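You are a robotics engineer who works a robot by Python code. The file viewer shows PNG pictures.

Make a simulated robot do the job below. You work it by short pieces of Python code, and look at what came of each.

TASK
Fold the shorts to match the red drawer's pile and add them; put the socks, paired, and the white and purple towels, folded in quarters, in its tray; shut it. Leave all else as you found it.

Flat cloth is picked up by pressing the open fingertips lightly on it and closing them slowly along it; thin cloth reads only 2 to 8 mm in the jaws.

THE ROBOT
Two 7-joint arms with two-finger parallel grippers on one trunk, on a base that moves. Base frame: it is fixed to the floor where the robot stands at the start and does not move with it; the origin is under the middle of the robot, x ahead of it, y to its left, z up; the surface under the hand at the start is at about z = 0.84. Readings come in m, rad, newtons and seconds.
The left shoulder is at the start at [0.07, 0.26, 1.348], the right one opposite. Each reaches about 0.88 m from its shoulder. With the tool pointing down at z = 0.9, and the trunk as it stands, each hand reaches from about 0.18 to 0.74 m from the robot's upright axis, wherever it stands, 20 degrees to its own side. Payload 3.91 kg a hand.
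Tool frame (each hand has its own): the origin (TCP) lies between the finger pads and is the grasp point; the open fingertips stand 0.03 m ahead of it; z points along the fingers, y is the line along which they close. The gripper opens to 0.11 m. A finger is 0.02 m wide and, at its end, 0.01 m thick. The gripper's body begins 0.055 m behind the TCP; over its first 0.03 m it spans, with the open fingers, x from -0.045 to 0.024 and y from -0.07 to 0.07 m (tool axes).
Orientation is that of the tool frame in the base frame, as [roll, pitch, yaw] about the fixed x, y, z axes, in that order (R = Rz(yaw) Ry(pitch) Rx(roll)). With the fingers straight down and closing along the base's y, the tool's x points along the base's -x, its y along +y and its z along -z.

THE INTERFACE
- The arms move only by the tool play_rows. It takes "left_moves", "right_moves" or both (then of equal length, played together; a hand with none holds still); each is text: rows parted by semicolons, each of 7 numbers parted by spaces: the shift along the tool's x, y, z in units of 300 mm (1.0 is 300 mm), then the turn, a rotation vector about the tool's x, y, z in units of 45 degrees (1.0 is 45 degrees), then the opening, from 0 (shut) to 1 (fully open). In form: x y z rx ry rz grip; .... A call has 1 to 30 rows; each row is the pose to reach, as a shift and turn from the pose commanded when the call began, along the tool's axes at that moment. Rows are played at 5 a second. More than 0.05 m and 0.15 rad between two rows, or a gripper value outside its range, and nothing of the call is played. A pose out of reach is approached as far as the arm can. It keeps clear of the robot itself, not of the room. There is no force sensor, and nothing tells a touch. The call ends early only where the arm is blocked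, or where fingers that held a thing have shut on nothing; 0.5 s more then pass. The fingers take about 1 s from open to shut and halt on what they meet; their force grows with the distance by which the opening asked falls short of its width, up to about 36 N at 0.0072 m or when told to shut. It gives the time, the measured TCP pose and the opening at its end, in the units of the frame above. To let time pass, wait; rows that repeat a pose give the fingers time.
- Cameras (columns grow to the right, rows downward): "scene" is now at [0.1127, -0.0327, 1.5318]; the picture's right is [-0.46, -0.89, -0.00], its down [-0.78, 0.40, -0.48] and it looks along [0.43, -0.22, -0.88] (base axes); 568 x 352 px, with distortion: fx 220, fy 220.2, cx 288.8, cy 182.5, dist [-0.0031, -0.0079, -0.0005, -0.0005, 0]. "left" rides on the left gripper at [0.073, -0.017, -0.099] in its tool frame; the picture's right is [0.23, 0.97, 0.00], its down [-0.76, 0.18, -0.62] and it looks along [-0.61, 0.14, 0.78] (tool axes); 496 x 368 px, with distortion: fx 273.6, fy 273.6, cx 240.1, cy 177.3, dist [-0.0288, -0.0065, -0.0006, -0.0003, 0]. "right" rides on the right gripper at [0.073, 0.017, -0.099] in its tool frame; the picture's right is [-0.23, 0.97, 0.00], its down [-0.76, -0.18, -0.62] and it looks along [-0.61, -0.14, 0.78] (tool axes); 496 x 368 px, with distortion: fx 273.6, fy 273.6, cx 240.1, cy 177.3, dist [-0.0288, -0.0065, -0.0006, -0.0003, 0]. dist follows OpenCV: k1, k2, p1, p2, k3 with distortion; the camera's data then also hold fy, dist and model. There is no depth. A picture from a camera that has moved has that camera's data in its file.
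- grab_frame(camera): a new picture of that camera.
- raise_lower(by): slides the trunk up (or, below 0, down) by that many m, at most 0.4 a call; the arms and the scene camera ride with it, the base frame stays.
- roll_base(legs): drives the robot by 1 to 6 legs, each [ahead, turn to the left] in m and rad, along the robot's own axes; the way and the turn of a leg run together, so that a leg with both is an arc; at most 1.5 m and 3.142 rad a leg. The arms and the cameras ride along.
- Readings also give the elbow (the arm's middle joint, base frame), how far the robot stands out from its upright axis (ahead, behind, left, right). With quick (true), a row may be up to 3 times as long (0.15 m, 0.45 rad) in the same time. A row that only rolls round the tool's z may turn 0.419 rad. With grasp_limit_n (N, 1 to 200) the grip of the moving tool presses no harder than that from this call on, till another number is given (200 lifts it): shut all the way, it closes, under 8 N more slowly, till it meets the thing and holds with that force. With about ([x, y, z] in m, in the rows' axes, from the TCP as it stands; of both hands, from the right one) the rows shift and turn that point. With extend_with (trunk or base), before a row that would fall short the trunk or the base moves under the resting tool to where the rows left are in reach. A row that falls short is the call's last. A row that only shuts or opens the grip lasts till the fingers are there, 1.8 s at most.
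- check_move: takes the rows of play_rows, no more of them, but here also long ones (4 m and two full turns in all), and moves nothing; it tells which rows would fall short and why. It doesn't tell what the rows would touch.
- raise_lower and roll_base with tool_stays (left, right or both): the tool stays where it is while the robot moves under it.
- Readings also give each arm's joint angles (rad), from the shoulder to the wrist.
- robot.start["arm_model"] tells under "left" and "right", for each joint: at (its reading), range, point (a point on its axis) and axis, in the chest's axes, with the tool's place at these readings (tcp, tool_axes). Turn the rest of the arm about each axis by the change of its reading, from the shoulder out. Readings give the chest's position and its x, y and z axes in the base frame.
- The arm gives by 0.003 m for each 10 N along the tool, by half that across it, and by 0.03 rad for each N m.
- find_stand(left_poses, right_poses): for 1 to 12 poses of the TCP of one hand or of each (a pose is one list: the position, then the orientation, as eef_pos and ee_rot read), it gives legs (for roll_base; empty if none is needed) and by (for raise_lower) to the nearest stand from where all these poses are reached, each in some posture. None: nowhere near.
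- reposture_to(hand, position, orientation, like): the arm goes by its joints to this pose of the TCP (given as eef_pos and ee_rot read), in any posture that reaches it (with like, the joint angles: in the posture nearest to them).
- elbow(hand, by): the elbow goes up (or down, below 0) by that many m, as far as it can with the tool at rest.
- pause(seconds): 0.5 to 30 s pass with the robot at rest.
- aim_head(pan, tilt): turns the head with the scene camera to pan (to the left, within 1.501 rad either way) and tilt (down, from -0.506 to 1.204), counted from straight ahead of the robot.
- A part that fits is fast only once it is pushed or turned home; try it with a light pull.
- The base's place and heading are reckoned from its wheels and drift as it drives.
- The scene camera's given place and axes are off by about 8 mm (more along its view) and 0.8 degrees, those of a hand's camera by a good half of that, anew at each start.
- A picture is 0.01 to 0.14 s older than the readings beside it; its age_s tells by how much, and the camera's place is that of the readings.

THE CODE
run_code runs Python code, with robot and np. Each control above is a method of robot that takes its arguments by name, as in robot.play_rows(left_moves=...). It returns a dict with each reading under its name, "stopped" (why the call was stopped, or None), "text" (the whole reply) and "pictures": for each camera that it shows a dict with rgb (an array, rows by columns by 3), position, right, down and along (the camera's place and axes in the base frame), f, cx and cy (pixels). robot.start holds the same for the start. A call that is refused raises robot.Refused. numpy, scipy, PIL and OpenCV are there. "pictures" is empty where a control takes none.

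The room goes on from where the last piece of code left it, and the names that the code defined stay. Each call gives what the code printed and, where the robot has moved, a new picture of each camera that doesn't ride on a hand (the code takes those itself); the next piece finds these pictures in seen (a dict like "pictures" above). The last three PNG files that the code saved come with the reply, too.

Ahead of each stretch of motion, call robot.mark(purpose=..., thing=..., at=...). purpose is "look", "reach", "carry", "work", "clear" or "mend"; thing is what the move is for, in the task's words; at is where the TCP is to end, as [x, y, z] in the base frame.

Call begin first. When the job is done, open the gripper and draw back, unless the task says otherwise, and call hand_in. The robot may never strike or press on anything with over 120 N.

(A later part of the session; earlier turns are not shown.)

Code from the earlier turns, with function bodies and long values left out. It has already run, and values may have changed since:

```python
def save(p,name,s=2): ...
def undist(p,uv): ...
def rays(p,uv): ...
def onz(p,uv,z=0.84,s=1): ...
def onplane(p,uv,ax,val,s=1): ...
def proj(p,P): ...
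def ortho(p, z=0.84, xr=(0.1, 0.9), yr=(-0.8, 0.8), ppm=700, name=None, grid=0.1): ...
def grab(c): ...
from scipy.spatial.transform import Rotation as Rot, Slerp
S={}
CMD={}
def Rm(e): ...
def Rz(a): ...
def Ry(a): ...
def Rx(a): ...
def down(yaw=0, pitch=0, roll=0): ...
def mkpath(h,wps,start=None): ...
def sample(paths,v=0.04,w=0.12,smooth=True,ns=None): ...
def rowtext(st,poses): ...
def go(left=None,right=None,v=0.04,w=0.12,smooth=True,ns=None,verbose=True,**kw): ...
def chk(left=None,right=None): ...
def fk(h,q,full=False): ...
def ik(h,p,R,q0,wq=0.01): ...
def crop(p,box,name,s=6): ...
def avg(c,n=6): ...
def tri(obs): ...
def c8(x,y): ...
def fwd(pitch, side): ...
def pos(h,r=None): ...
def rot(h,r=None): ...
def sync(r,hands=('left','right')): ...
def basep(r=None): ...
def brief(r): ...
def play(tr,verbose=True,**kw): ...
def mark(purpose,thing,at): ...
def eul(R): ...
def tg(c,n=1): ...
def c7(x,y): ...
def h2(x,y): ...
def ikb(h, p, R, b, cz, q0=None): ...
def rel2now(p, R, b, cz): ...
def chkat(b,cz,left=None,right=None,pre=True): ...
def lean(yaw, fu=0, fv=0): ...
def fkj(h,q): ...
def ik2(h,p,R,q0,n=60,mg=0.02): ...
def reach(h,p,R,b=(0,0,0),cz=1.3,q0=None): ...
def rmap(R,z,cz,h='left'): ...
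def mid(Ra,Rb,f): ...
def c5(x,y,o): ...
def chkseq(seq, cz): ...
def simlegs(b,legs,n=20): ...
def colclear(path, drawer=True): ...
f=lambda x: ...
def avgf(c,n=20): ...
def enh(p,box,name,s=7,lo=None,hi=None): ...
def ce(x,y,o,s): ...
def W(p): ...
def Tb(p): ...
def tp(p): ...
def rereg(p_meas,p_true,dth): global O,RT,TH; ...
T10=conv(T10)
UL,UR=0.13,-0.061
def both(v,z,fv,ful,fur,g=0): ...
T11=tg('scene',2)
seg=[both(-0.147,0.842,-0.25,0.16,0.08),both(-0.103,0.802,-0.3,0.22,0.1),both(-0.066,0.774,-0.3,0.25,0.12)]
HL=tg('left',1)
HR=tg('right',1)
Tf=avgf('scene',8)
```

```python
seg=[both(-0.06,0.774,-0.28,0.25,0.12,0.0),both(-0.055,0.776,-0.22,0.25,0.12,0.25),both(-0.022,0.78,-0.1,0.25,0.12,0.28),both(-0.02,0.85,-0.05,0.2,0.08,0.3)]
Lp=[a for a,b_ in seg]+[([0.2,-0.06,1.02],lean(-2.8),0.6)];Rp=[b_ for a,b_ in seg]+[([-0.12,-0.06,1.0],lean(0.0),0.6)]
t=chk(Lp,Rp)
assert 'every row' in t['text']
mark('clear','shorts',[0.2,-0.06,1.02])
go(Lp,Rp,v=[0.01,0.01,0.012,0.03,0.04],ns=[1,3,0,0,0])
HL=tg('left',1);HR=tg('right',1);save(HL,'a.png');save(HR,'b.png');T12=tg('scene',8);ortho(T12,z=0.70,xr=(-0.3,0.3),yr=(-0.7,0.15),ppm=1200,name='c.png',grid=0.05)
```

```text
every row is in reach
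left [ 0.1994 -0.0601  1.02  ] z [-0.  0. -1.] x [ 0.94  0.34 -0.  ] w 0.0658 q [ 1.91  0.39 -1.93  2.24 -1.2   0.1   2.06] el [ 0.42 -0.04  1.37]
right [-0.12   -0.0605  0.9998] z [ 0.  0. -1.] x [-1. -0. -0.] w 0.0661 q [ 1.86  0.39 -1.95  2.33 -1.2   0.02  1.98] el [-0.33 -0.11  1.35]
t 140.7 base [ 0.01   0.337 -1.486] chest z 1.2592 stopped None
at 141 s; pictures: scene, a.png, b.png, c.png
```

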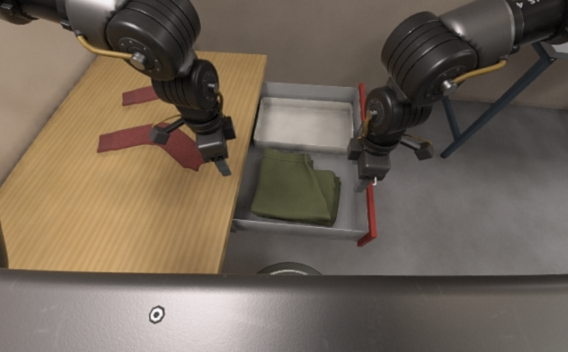

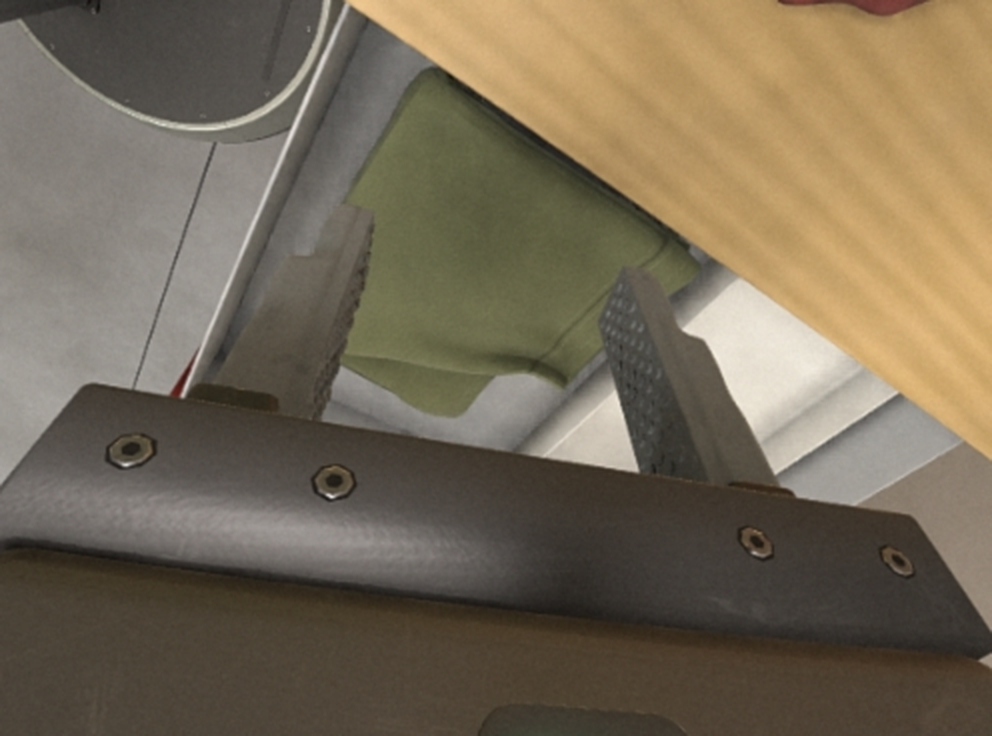

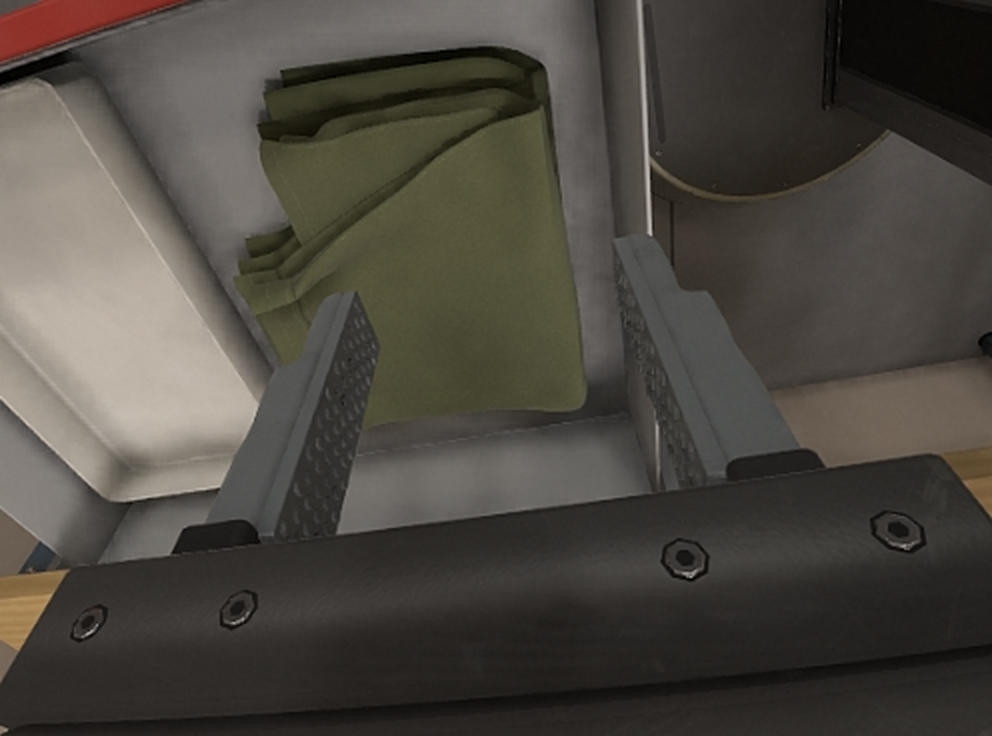

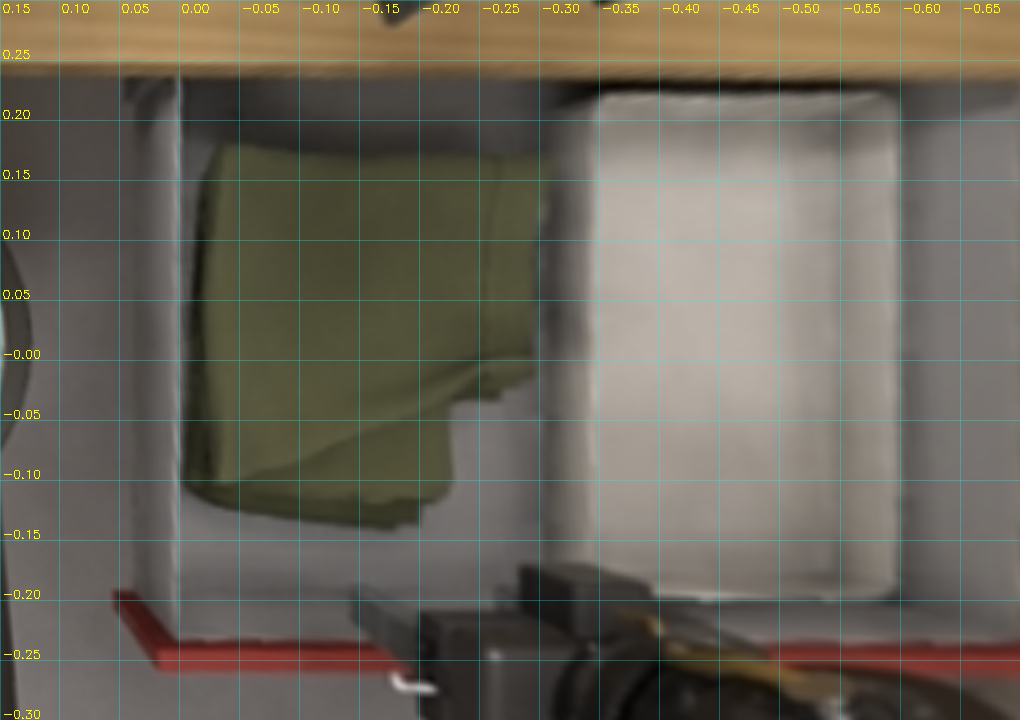

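```python
ortho(T11,z=0.843,xr=(0.2,0.8),yr=(-0.6,0.0),ppm=1500,name='c.png',grid=0.05)
b=basep();legs=[[0.255,0.39]];bb=simlegs(b,legs)[-1];print(bb,colclear(simlegs(b,legs)))
cz=S['r']['chest position'][2]
for h,p,R in (('left',[0.675,-0.39,0.87],down(-np.pi+0.4)),('left',[0.665,-0.18,0.88],down(-np.pi+0.4)),('right',[0.365,-0.37,0.87],down(-0.5)),('right',[0.35,-0.16,0.88],down(-0.5)),('left',[0.51,-0.23,0.87],down(-np.pi/2)),('left',[0.14,-0.56,0.92],down(-np.pi*2)),('right',[0.14,-0.56,0.92],down(0)),('right',[0.14,-0.36,0.72],down(0))):
    q,e,a=reach(h,p,R,bb,cz);print(h,p,np.round(Rz(bb[2]).T@(np.array(p)-[bb[0],bb[1],0]),2),np.round(q,2),round(e,3),round(a,3))
```

```text
[ 0.0797387   0.09296913 -1.096     ] [0.051 0.045 0.394]
left [0.675, -0.39, 0.87] [0.7  0.31 0.87] [ 1.26  0.17 -0.26  0.06 -0.88 -1.18 -0.88] 0.0 0.001
left [0.665, -0.18, 0.88] [0.51 0.4  0.88] [ 1.26  0.88 -1.45  1.57 -1.45 -0.2   0.59] 0.0 0.0
right [0.365, -0.37, 0.87] [0.54 0.04 0.87] [ 1.33 -0.2  -1.6   0.89 -1.44 -0.19  2.05] 0.0 0.0
right [0.35, -0.16, 0.88] [0.35 0.12 0.88] [ 1.36 -0.36 -1.76  1.5  -1.44 -0.19  2.83] 0.0 0.0
left [0.51, -0.23, 0.87] [0.48 0.24 0.87] [ 1.3   0.59 -1.59  1.77 -1.45 -0.25  2.26] 0.0 0.0
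left [0.14, -0.56, 0.92] [ 0.61 -0.24  0.92] [ 1.4  -0.38 -1.57  0.67 -1.33 -0.1  -2.6 ] 0.117 0.172
right [0.14, -0.56, 0.92] [ 0.61 -0.24  0.92] [ 1.46  0.42 -1.62  1.19 -1.45 -0.06  1.24] 0.0 0.0
right [0.14, -0.36, 0.72] [ 0.43 -0.15  0.72] [ 0.86  0.38 -1.4   1.5  -1.38 -0.64  1.48] 0.0 0.0
at 141 s; pictures: c.png
```

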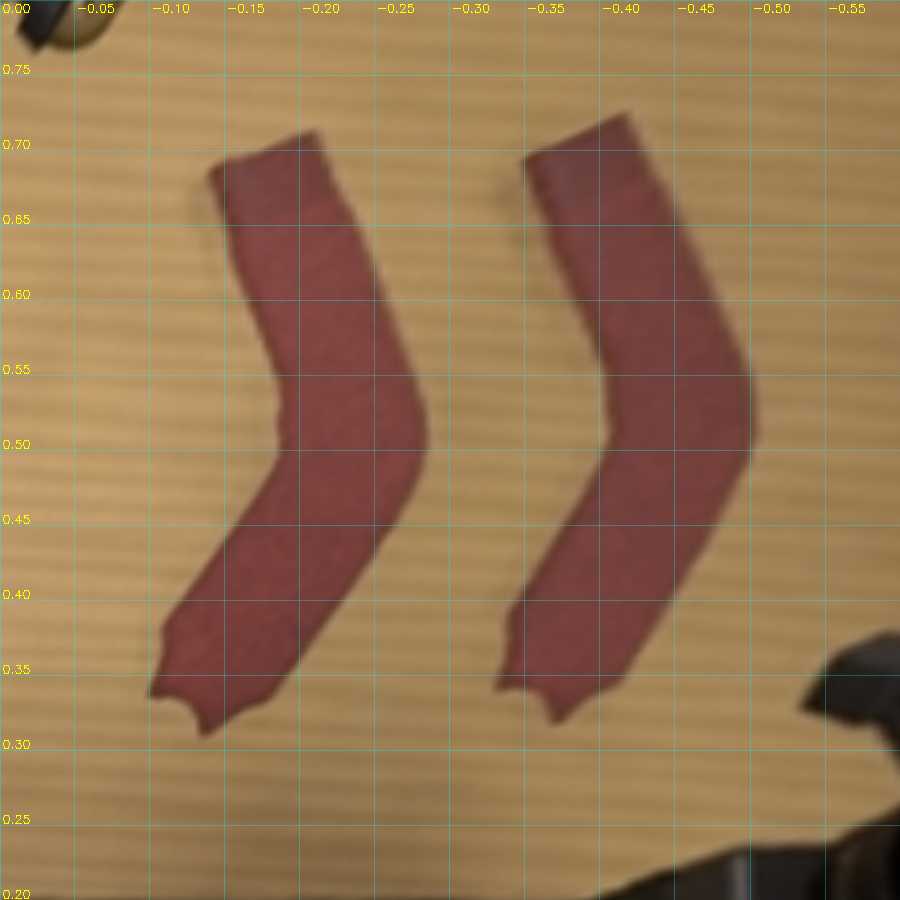

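```python
mark('reach','socks',[0.665,-0.40,0.95])
r=robot.roll_base(legs=legs);sync(r);brief(r)
T13=tg('scene',6);save(T13,'a.png');ortho(T13,z=0.843,xr=(0.1,0.8),yr=(-0.75,0.0),ppm=1300,name='c.png',grid=0.05)
```

```text
left [ 0.4061 -0.1909  1.0206] z [-0. -0. -1.] x [ 0.73  0.68 -0.  ] w 0.0658 q [ 1.9   0.39 -1.93  2.24 -1.2   0.1   2.06] el [ 0.61 -0.09  1.37]
right [ 0.1123 -0.3156  1.0002] z [ 0.  0. -1.] x [-0.92 -0.39 -0.  ] w 0.0661 q [ 1.86  0.39 -1.95  2.33 -1.2   0.02  1.98] el [-0.06 -0.45  1.35]
t 143.1 base [ 0.072  0.096 -1.079] chest z 1.2592 stopped None
at 143 s; pictures: scene, a.png, c.png
```

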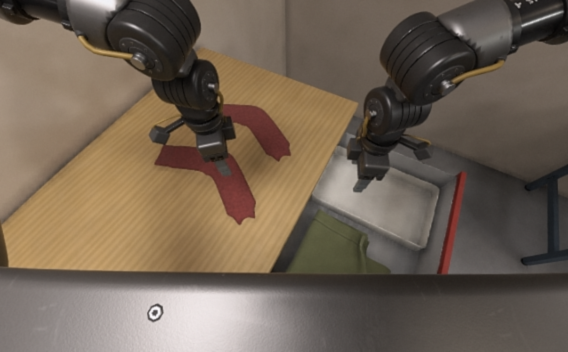

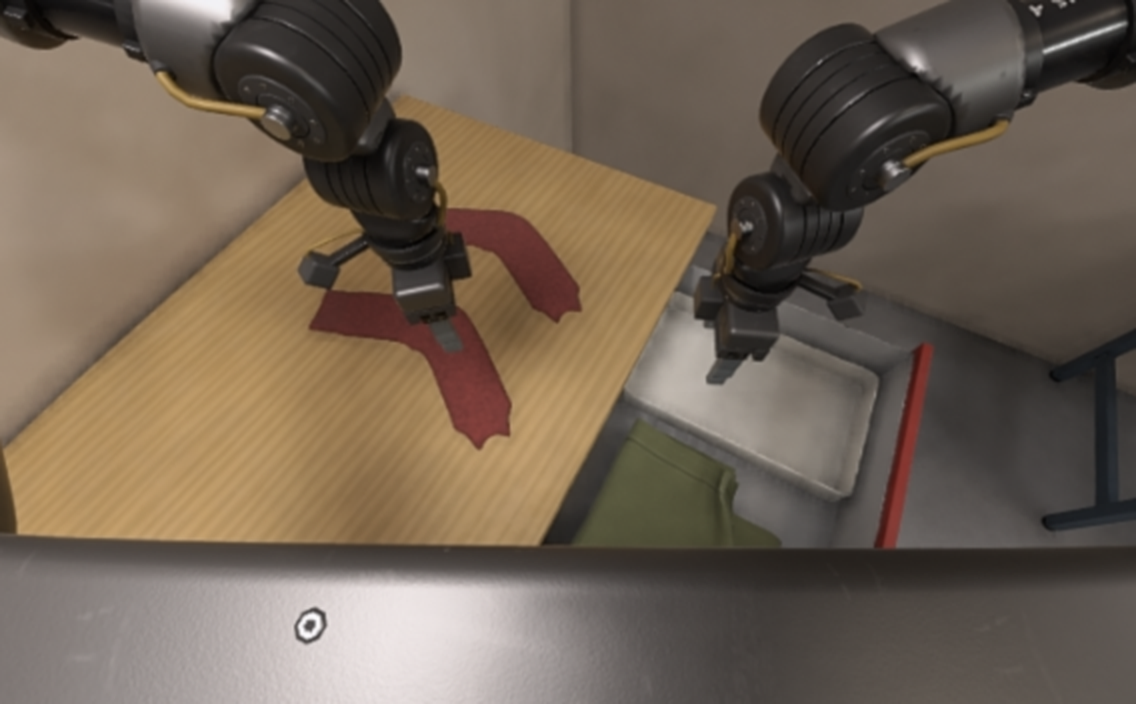

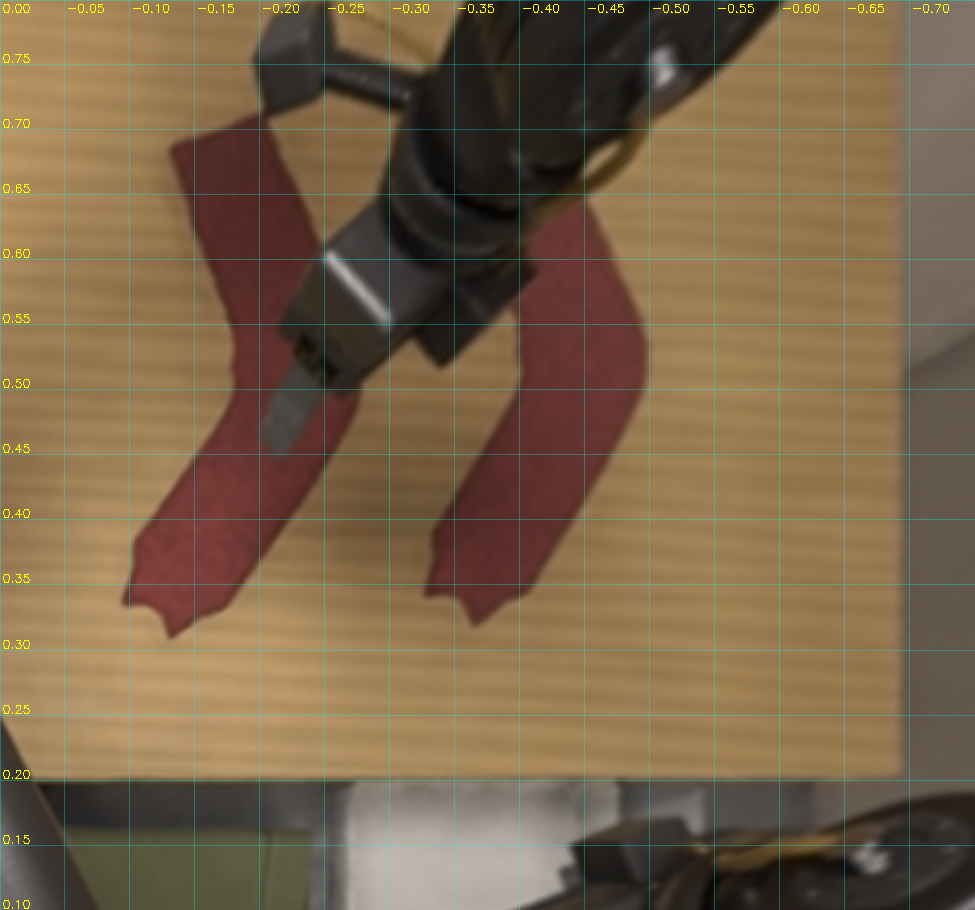

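```python
def Rax(ax,a): return Rot.from_rotvec(np.array(ax,float)/np.linalg.norm(ax)*a).as_matrix()
def tilt(R,d,a):
    # tip the fingers by a toward horizontal direction d
    return Rax([d[1],-d[0],0],a)@R
yl=-np.pi/2+0.35;yr=np.pi/2-0.49
dl=(np.sin(0.35),-np.cos(0.35))
RLs=tilt(down(yl),dl,0.25);RRs=down(yr)
print(RLs[:,2],RLs[:,1])
gl=np.array([0.66,-0.398,0.84])-0.03*RLs[:,2];gr=np.array([0.385,-0.383,0.87])
Lp=[(gl+[0,0,0.05],RLs,0.5)];Rp=[(gr+[0,0,0.05],RRs,0.5)]
t=chk(Lp+[(gl,RLs,0.5),(gl+[-0.03,0.0,0.12],RLs,0.5),(gl+[-0.03,0.21,0.01],down(yl-0.06),0.5)],Rp+[(gr,RRs,0.5),(gr+[0.025,0.0,0.12],RRs,0.5),(gr+[0.02,0.215,0.01],down(yr-0.06),0.5)])
```

```text
[ 0.08483428 -0.23240453 -0.96891242] [ 9.39372713e-01  3.42897807e-01 -1.92683672e-17]
right hand would fall short: row 4 (row 4: joint 2, 5 at its end (1 is at the shoulder); short by 0.034 m and 0.017 rad; no clear posture reaches the last pose from here; it does with the tool turned by [0.454, -0.244, 0.0] rad about the base axes; with extend_with the robot looks for a place from which the rows are in reach)
at 143 s; pictures: scene
```

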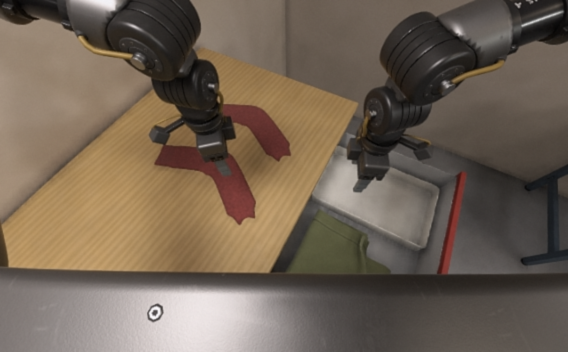

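```python
dr=(np.sin(0.55),np.cos(0.55))
RRe=tilt(down(yr-0.06),dr,0.3)
t=chk(Lp+[(gl,RLs,0.5),(gl+[-0.03,0.0,0.12],RLs,0.5),(gl+[-0.03,0.21,0.01],down(yl-0.06),0.5)],Rp+[(gr,RRs,0.5),(gr+[0.025,0.0,0.12],RRs,0.5),(gr+[0.015,0.212,0.015],RRe,0.5)])
assert 'every row' in t['text']
mark('reach','socks',gl)
go(Lp,Rp)
HL=tg('left',1);HR=tg('right',1)
ortho(HL,z=0.844,xr=(0.45,0.8),yr=(-0.6,-0.25),ppm=2000,name='a.png',grid=0.02)
ortho(HR,z=0.844,xr=(0.25,0.6),yr=(-0.5,-0.05),ppm=2000,name='b.png',grid=0.02)
```

```text
every row is in reach
left [ 0.6576 -0.391   0.9188] z [ 0.08 -0.23 -0.97] x [-0.33  0.91 -0.25] w 0.0539 q [ 1.57  0.39 -1.98  0.98 -1.    0.1   2.1 ] el [ 0.61 -0.11  1.25]
right [ 0.3849 -0.3841  0.9195] z [-0.  0. -1.] x [-0.47 -0.88 -0.  ] w 0.0563 q [ 1.66 -0.29 -2.18  0.99 -1.06  0.41  0.76] el [ 0.16 -0.34  1.27]
t 145.8 base [ 0.072  0.097 -1.079] chest z 1.2597 stopped None
at 146 s; pictures: scene, a.png, b.png
```

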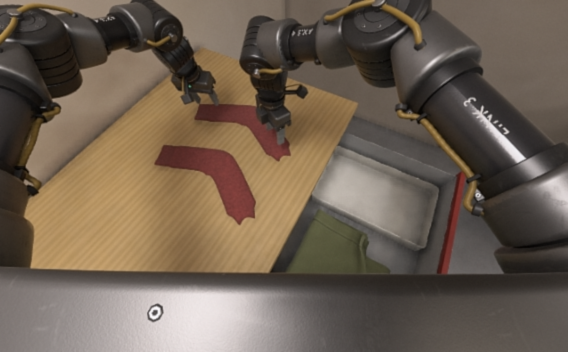

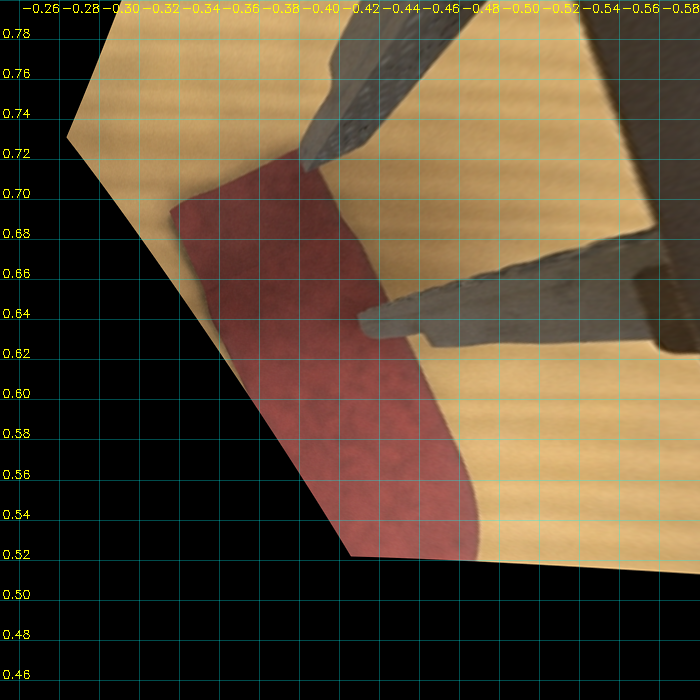

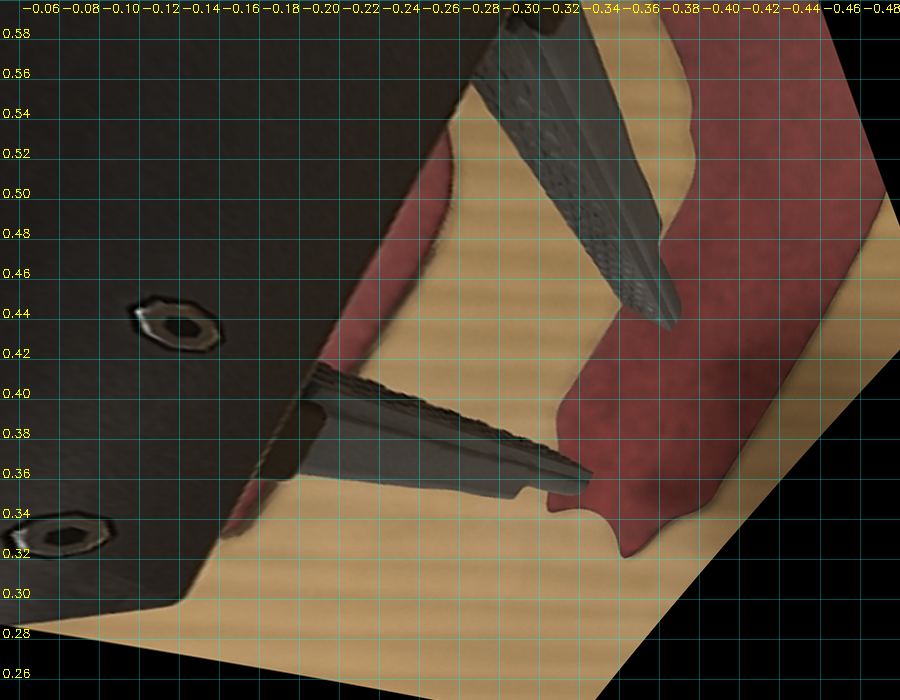

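```python
def pinch(targets,shift=None,n=7,press=0.0028):
    """hands rest on the cloth at CMD; close slowly while shifting by shift[h]"""
    hs=list(targets);p0={h:CMD[h][0].copy() for h in hs};R0={h:CMD[h][1].copy() for h in hs}
    sh={h:np.array((shift or {}).get(h,[0,0,0]),float) for h in hs}
    a={h:[(p0[h]+sh[h]*0.88,R0[h],0.11),(p0[h]+sh[h],R0[h],0.0),(None,None,0.0)] for h in hs}
    try: go(**a,ns=[n,1,1],smooth=False,verbose=False)
    except RuntimeError:
        if 'left the tool' not in str(S['r']['stopped']): raise
        for h in hs: CMD[h][2]=S['r'][h+'_grip_width']/0.11
        go(**{h:[(p0[h]+sh[h]*0.9,R0[h],min(CMD[h][2],0.1)),(p0[h]+sh[h],R0[h],0.0),(None,None,0.0)] for h in hs},ns=[2,1,1],smooth=False,verbose=False)
    brief(S['r'])
gl=np.array([0.66,-0.39,0.8405])-0.03*RLs[:,2];gr=np.array([0.385,-0.38,0.8695])
go([(gl+[0,0,0.012],RLs,0.5),(gl,RLs,0.5)],[(gr+[0,0,0.012],RRs,0.5),(gr,RRs,0.5)],v=[0.025,0.006])
mark('work','socks',gl)
al=np.array([np.cos(0.35),np.sin(0.35),0]);ar=np.array([np.cos(-0.49),np.sin(-0.49),0])
pinch(['left','right'],{'left':-0.02*al,'right':0.02*ar},n=6)
HL=tg('left',1);HR=tg('right',1);save(HL,'a.png');save(HR,'b.png')
```

```text
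left [ 0.6582 -0.3834  0.8727] z [ 0.08 -0.24 -0.97] x [-0.33  0.91 -0.25] w 0.0539 q [ 1.5   0.38 -2.04  0.96 -0.9   0.1   2.11] el [ 0.61 -0.11  1.22]
right [ 0.3854 -0.3799  0.8722] z [ 0. -0. -1.] x [-0.47 -0.88 -0.  ] w 0.0544 q [ 1.53 -0.3  -2.16  0.87 -1.08  0.33  0.68] el [ 0.17 -0.33  1.23]
t 147.5 base [ 0.072  0.097 -1.079] chest z 1.2592 stopped None
left [ 0.6394 -0.3904  0.8728] z [ 0.09 -0.23 -0.97] x [-0.33  0.91 -0.25] w 0.0043 q [ 1.5   0.36 -2.02  0.98 -0.92  0.07  2.14] el [ 0.6  -0.11  1.22]
right [ 0.4025 -0.3894  0.8723] z [-0. -0. -1.] x [-0.47 -0.88  0.  ] w 0.004 q [ 1.5  -0.4  -2.26  0.66 -1.08  0.46  0.61] el [ 0.19 -0.3   1.22]
t 149.4 base [ 0.072  0.097 -1.079] chest z 1.2592 stopped None
at 151 s; pictures: scene, a.png, b.png
```

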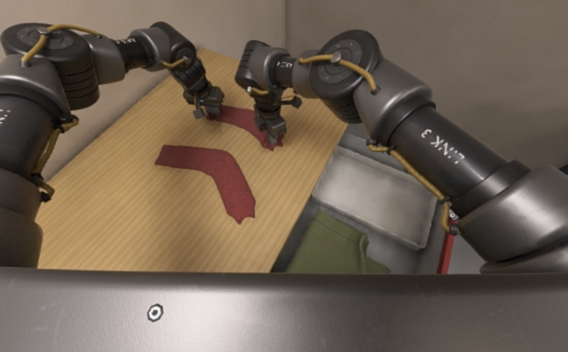

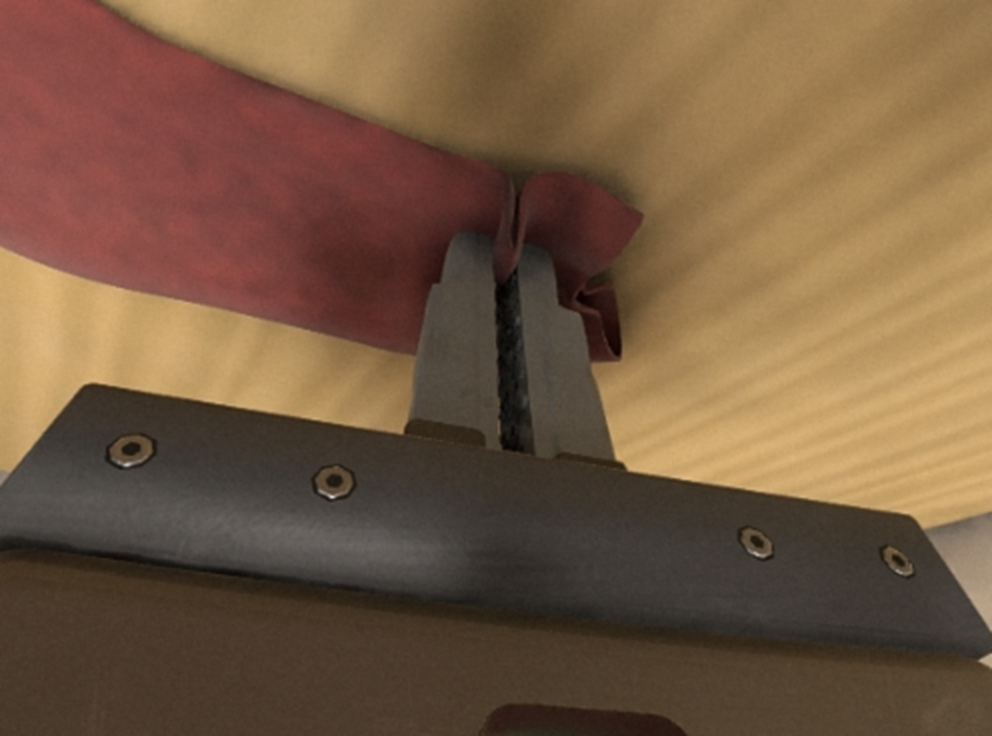

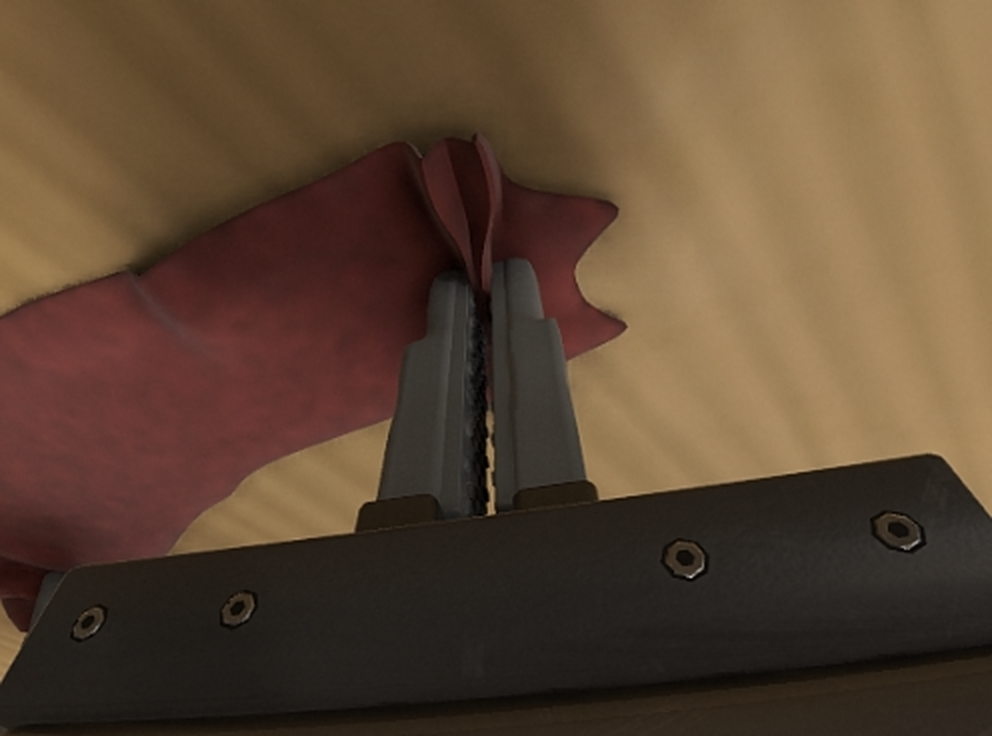

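```python
def tcp(tip,R): return np.array(tip,float)-0.03*R[:,2]
RLe=tilt(down(yl-0.06),dl,0.05)
RRm=tilt(down(yr-0.05),dr,0.22)
Lp=[(tcp([0.642,-0.395,0.875],RLs),RLs,0),(tcp([0.639,-0.34,0.935],RLs),RLs,0),(tcp([0.633,-0.21,0.92],RLe),RLe,0)]
Rp=[(tcp([0.4025,-0.387,0.875],RRs),RRs,0),(tcp([0.40,-0.33,0.935],RRs),tilt(down(yr-0.02),dr,0.08),0),(tcp([0.394,-0.19,0.92],RRm),RRm,0)]
t=chk(Lp,Rp)
assert 'every row' in t['text']
mark('carry','socks',Lp[-1][0])
go(Lp,Rp,v=[0.015,0.03,0.03])
HL=tg('left',1);HR=tg('right',1);save(HL,'a.png');save(HR,'b.png');T14=tg('scene',4);crop(T14,(130,80,330,250),'c.png',5)
```

```text
every row is in reach
left [ 0.6334 -0.2088  0.9498] z [ 0.02 -0.04 -1.  ] x [-0.29  0.96 -0.04] w 0.0042 q [ 1.74  0.77 -2.    1.73 -1.21  0.04  2.32] el [0.69 0.02 1.29]
right [ 0.3917 -0.1968  0.9487] z [ 0.11  0.19 -0.98] x [-0.5  -0.84 -0.22] w 0.004 q [ 1.61 -0.24 -1.79  1.49 -1.14  0.13  1.21] el [ 0.15 -0.35  1.26]
t 154.9 base [ 0.072  0.097 -1.079] chest z 1.2536 stopped None
at 155 s; pictures: scene, a.png, b.png, c.png
```

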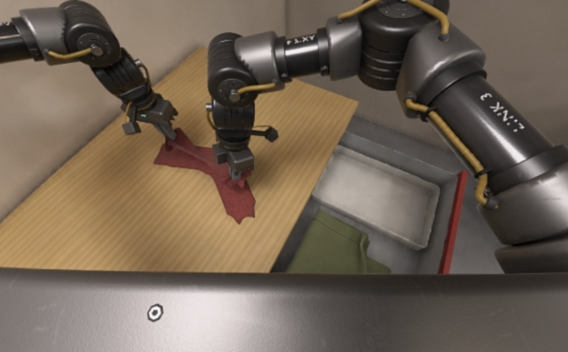

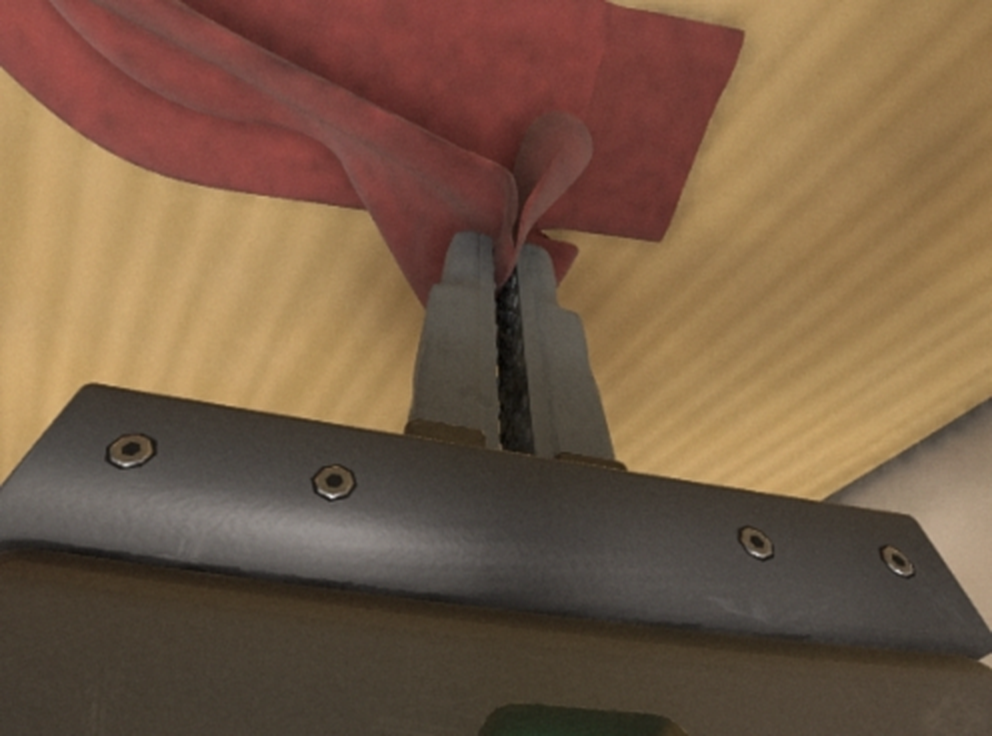

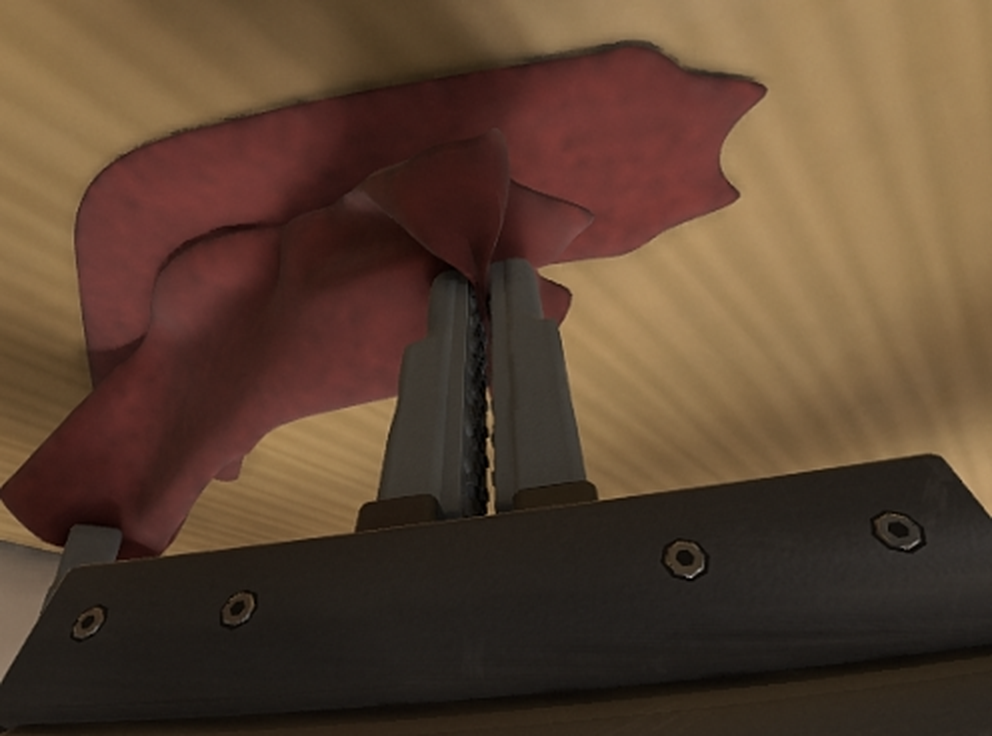

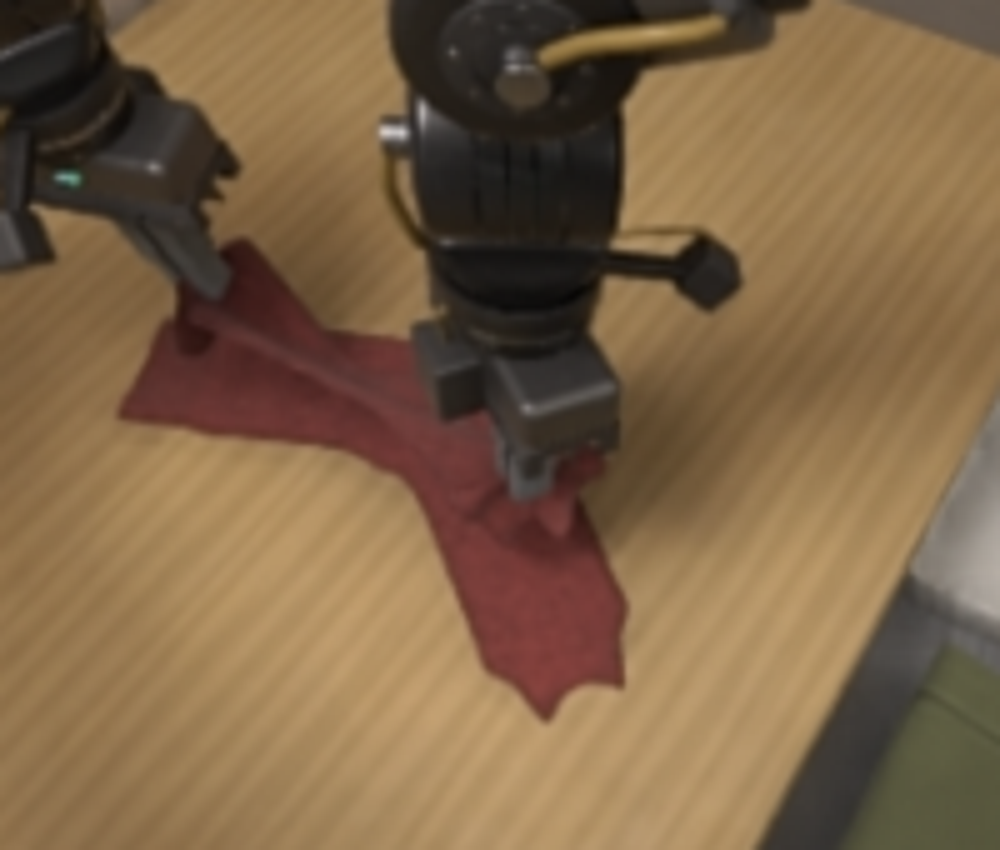

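```python
print(onz(HR,[(165,265)],0.85,2),onz(HR,[(165,265)],0.865,2),onz(HR,[(85,190)],0.843,2),onz(HL,[(745,30),(661,241)],0.846,2),onz(HR,[(767,91),(739,194)],0.843,2))
Lp=[(tcp([0.635,-0.255,0.925],RLe),RLe,0),(tcp([0.634,-0.245,0.90],RLe),RLe,0),(tcp([0.632,-0.205,0.872],RLe),RLe,0),(tcp([0.631,-0.183,0.852],RLe),RLe,0)]
Rp=[(tcp([0.395,-0.237,0.925],RRm),RRm,0),(tcp([0.394,-0.227,0.90],RRm),RRm,0),(tcp([0.393,-0.185,0.872],RRe),RRe,0),(tcp([0.393,-0.162,0.853],RRe),RRe,0)]
t=chk(Lp,Rp)
assert 'every row' in t['text']
mark('carry','socks',Lp[-1][0])
go(Lp,Rp,v=0.016)
HL=tg('left',1);HR=tg('right',1);save(HL,'a.png');save(HR,'b.png');T14=tg('scene',4);crop(T14,(130,80,330,250),'c.png',5)
```

```text
[[ 0.5234605  -0.24148106  0.85      ]] [[ 0.50716186 -0.24358184  0.865     ]] [[ 0.51435537 -0.27822036  0.843     ]] [[ 0.68424214 -0.12688933  0.846     ]
 [ 0.71274144 -0.19890972  0.846     ]] [[ 0.31008627 -0.12644684  0.843     ]
 [ 0.33565846 -0.09184062  0.843     ]]
every row is in reach
left [ 0.6316 -0.181   0.882 ] z [ 0.02 -0.04 -1.  ] x [-0.29  0.96 -0.05] w 0.0042 q [ 1.61  0.81 -2.04  1.74 -1.1  -0.08  2.29] el [0.7  0.03 1.25]
right [ 0.3893 -0.1705  0.8812] z [ 0.15  0.26 -0.95] x [-0.5  -0.81 -0.3 ] w 0.004 q [ 1.44 -0.23 -1.84  1.46 -1.05  0.02  1.15] el [ 0.15 -0.35  1.2 ]
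t 158.0 base [ 0.072  0.097 -1.079] chest z 1.2531 stopped None
at 158 s; pictures: scene, a.png, b.png, c.png
```

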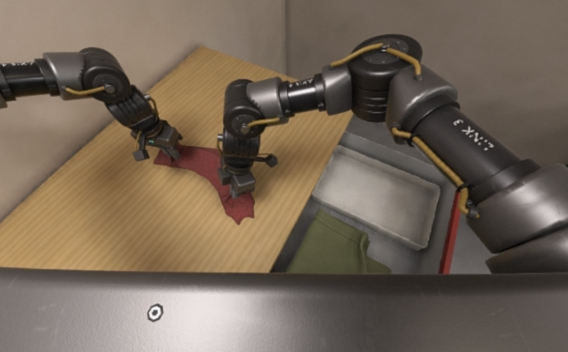

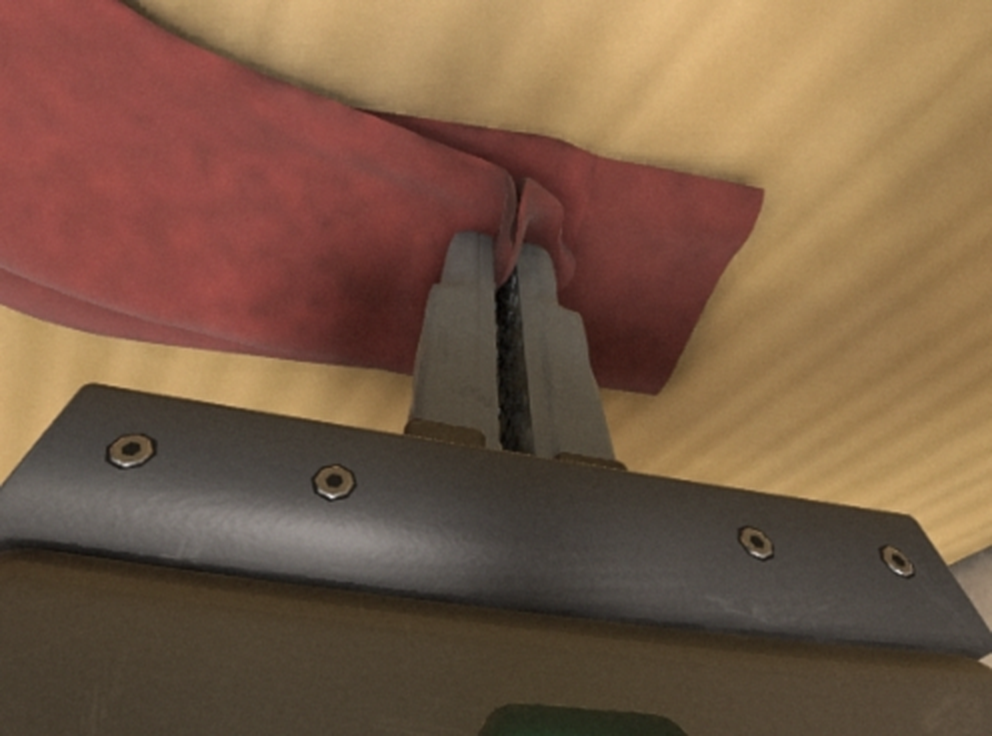

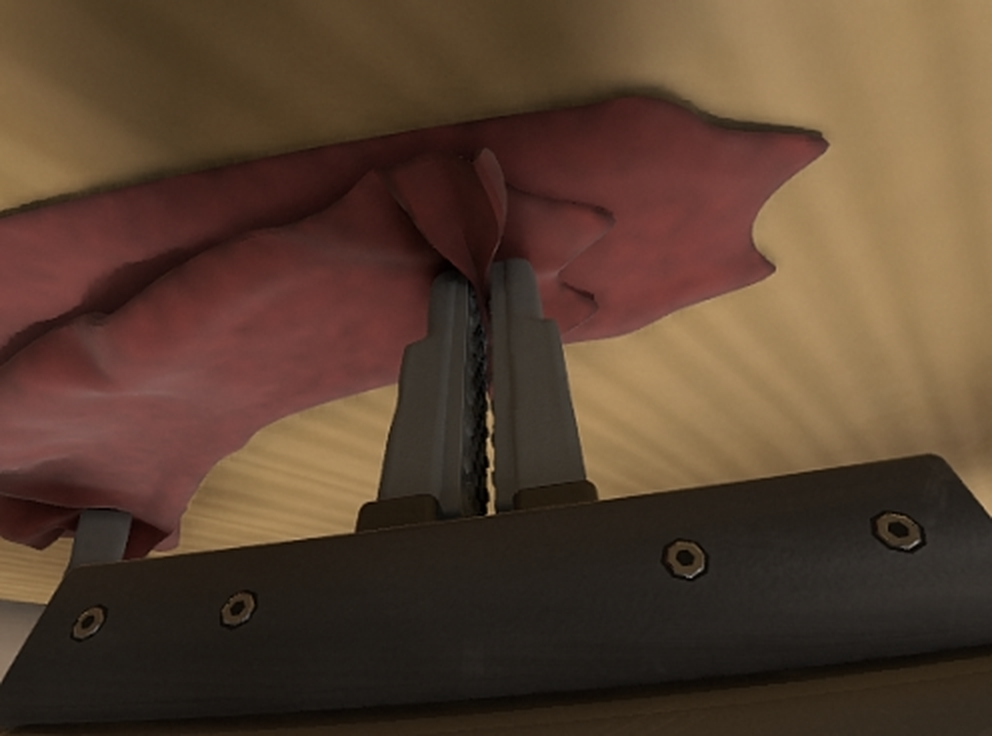

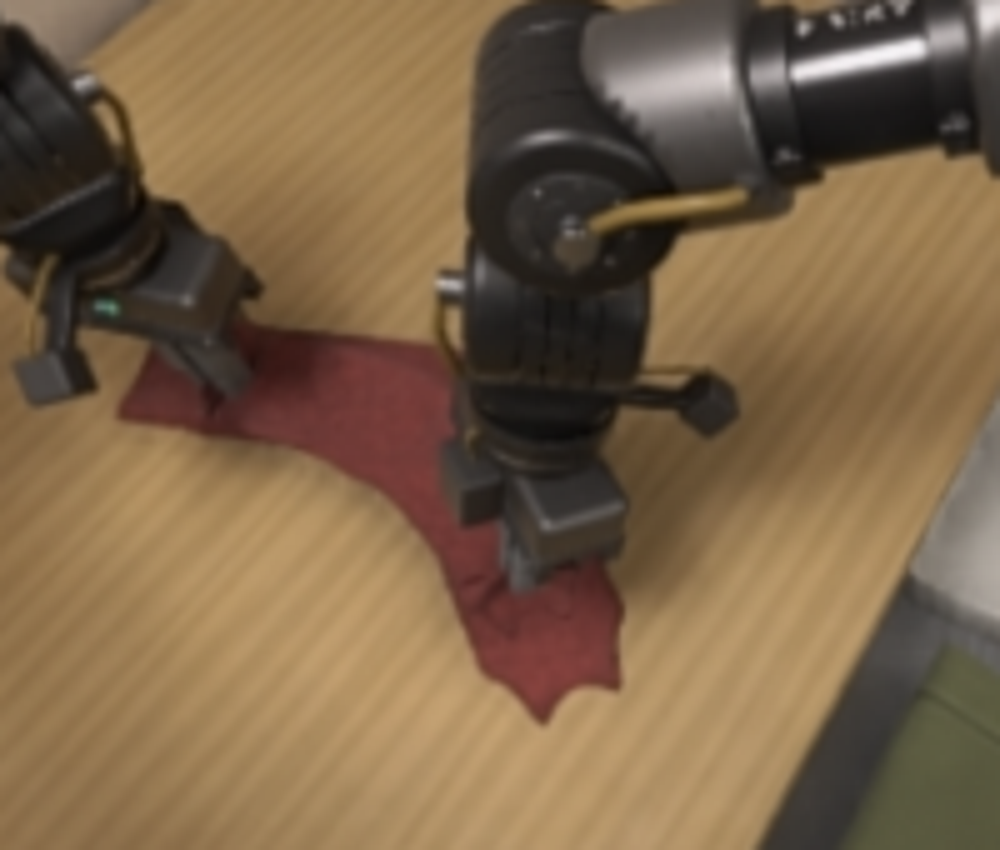

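```python
pl=CMD['left'][0].copy();pr=CMD['right'][0].copy()
al2=np.array([np.cos(0.29),np.sin(0.29),0]);ar2=np.array([np.cos(-0.55),np.sin(-0.55),0])
Lp=[(pl+0.026*al2-[0,0,0.003],RLe,0.55),(pl+0.03*al2+[0,0,0.05],RLe,0.6),([0.55,0.05,1.0],down(-2.0),0.7)]
Rp=[(pr-0.026*ar2-[0,0,0.003],RRe,0.55),(pr-0.03*ar2+[0,0,0.05],RRe,0.6),([0.36,-0.36,0.99],down(1.05),0.7)]
t=chk(Lp,Rp)
assert 'every row' in t['text']
mark('clear','socks',Rp[-1][0])
go(Lp,Rp,v=[0.01,0.03,0.04],ns=[5,0,0],verbose=False)
T15=tg('scene',6);ortho(T15,z=0.846,xr=(0.25,0.8),yr=(-0.4,0.0),ppm=1800,name='a.png',grid=0.05)
b=basep();legs=[[-0.035,0.4]];bb=simlegs(b,legs)[-1];print(bb,colclear(simlegs(b,legs)))
for p,R in (([0.503,-0.225,0.87],down(np.pi/2-0.13)),([0.503,-0.225,1.1],down(np.pi/2-0.13)),([0.14,-0.55,0.92],down(0)),([0.14,-0.37,0.72],down(0))):
    q,e,a=reach('right',p,R,bb,1.255);print(p,np.round(q,2),round(e,3),round(a,3))
```

```text
left hand would fall short: row 3 (row 3: joint 4 at its end (1 is at the shoulder); short by 0.052 m and 0.157 rad; the last pose is in reach with the trunk moved by 0.1 m; with extend_with the robot looks for a place from which the rows are in reach)
Traceback (most recent call last):
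  File "code67", line 7, in <module>
    assert 'every row' in t['text']
           ^^^^^^^^^^^^^^^^^^^^^^^^
AssertionError
at 158 s; pictures: scene
```

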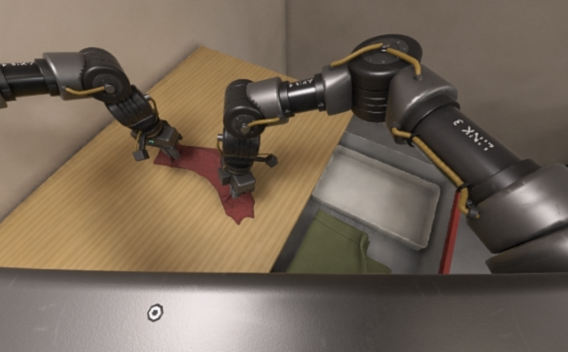

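```python
Lp[-1]=([0.62,-0.08,0.99],down(-2.0),0.7)
t=chk(Lp,Rp)
assert 'every row' in t['text']
mark('clear','socks',Rp[-1][0])
go(Lp,Rp,v=[0.01,0.03,0.04],ns=[5,0,0],verbose=False)
T15=tg('scene',6);ortho(T15,z=0.846,xr=(0.25,0.8),yr=(-0.4,0.0),ppm=1800,name='a.png',grid=0.05)
b=basep();legs=[[-0.035,0.4]];bb=simlegs(b,legs)[-1];print(bb,colclear(simlegs(b,legs)))
for p,R in (([0.503,-0.225,0.87],down(np.pi/2-0.13)),([0.503,-0.225,1.1],down(np.pi/2-0.13)),([0.14,-0.55,0.92],down(0)),([0.14,-0.37,0.72],down(0))):
    q,e,a=reach('right',p,R,bb,1.255);print(p,np.round(q,2),round(e,3),round(a,3))
```

```text
every row is in reach
[ 0.05015955  0.12332894 -0.679     ] [0.03  0.054 0.43 ]
[0.503, -0.225, 0.87] [ 1.34 -0.16 -1.58  0.8  -1.44 -0.18  0.4 ] 0.0 0.0
[0.503, -0.225, 1.1] [ 1.91 -0.14 -1.84  1.09 -1.45  0.45  0.67] 0.0 0.001
[0.14, -0.55, 0.92] [ 1.4   1.04 -1.55  1.6  -1.45 -0.09  1.44] 0.0 0.001
[0.14, -0.37, 0.72] [ 0.74  0.84 -1.33  1.76 -1.23 -0.59  1.64] 0.0 0.001
at 162 s; pictures: scene, a.png
```

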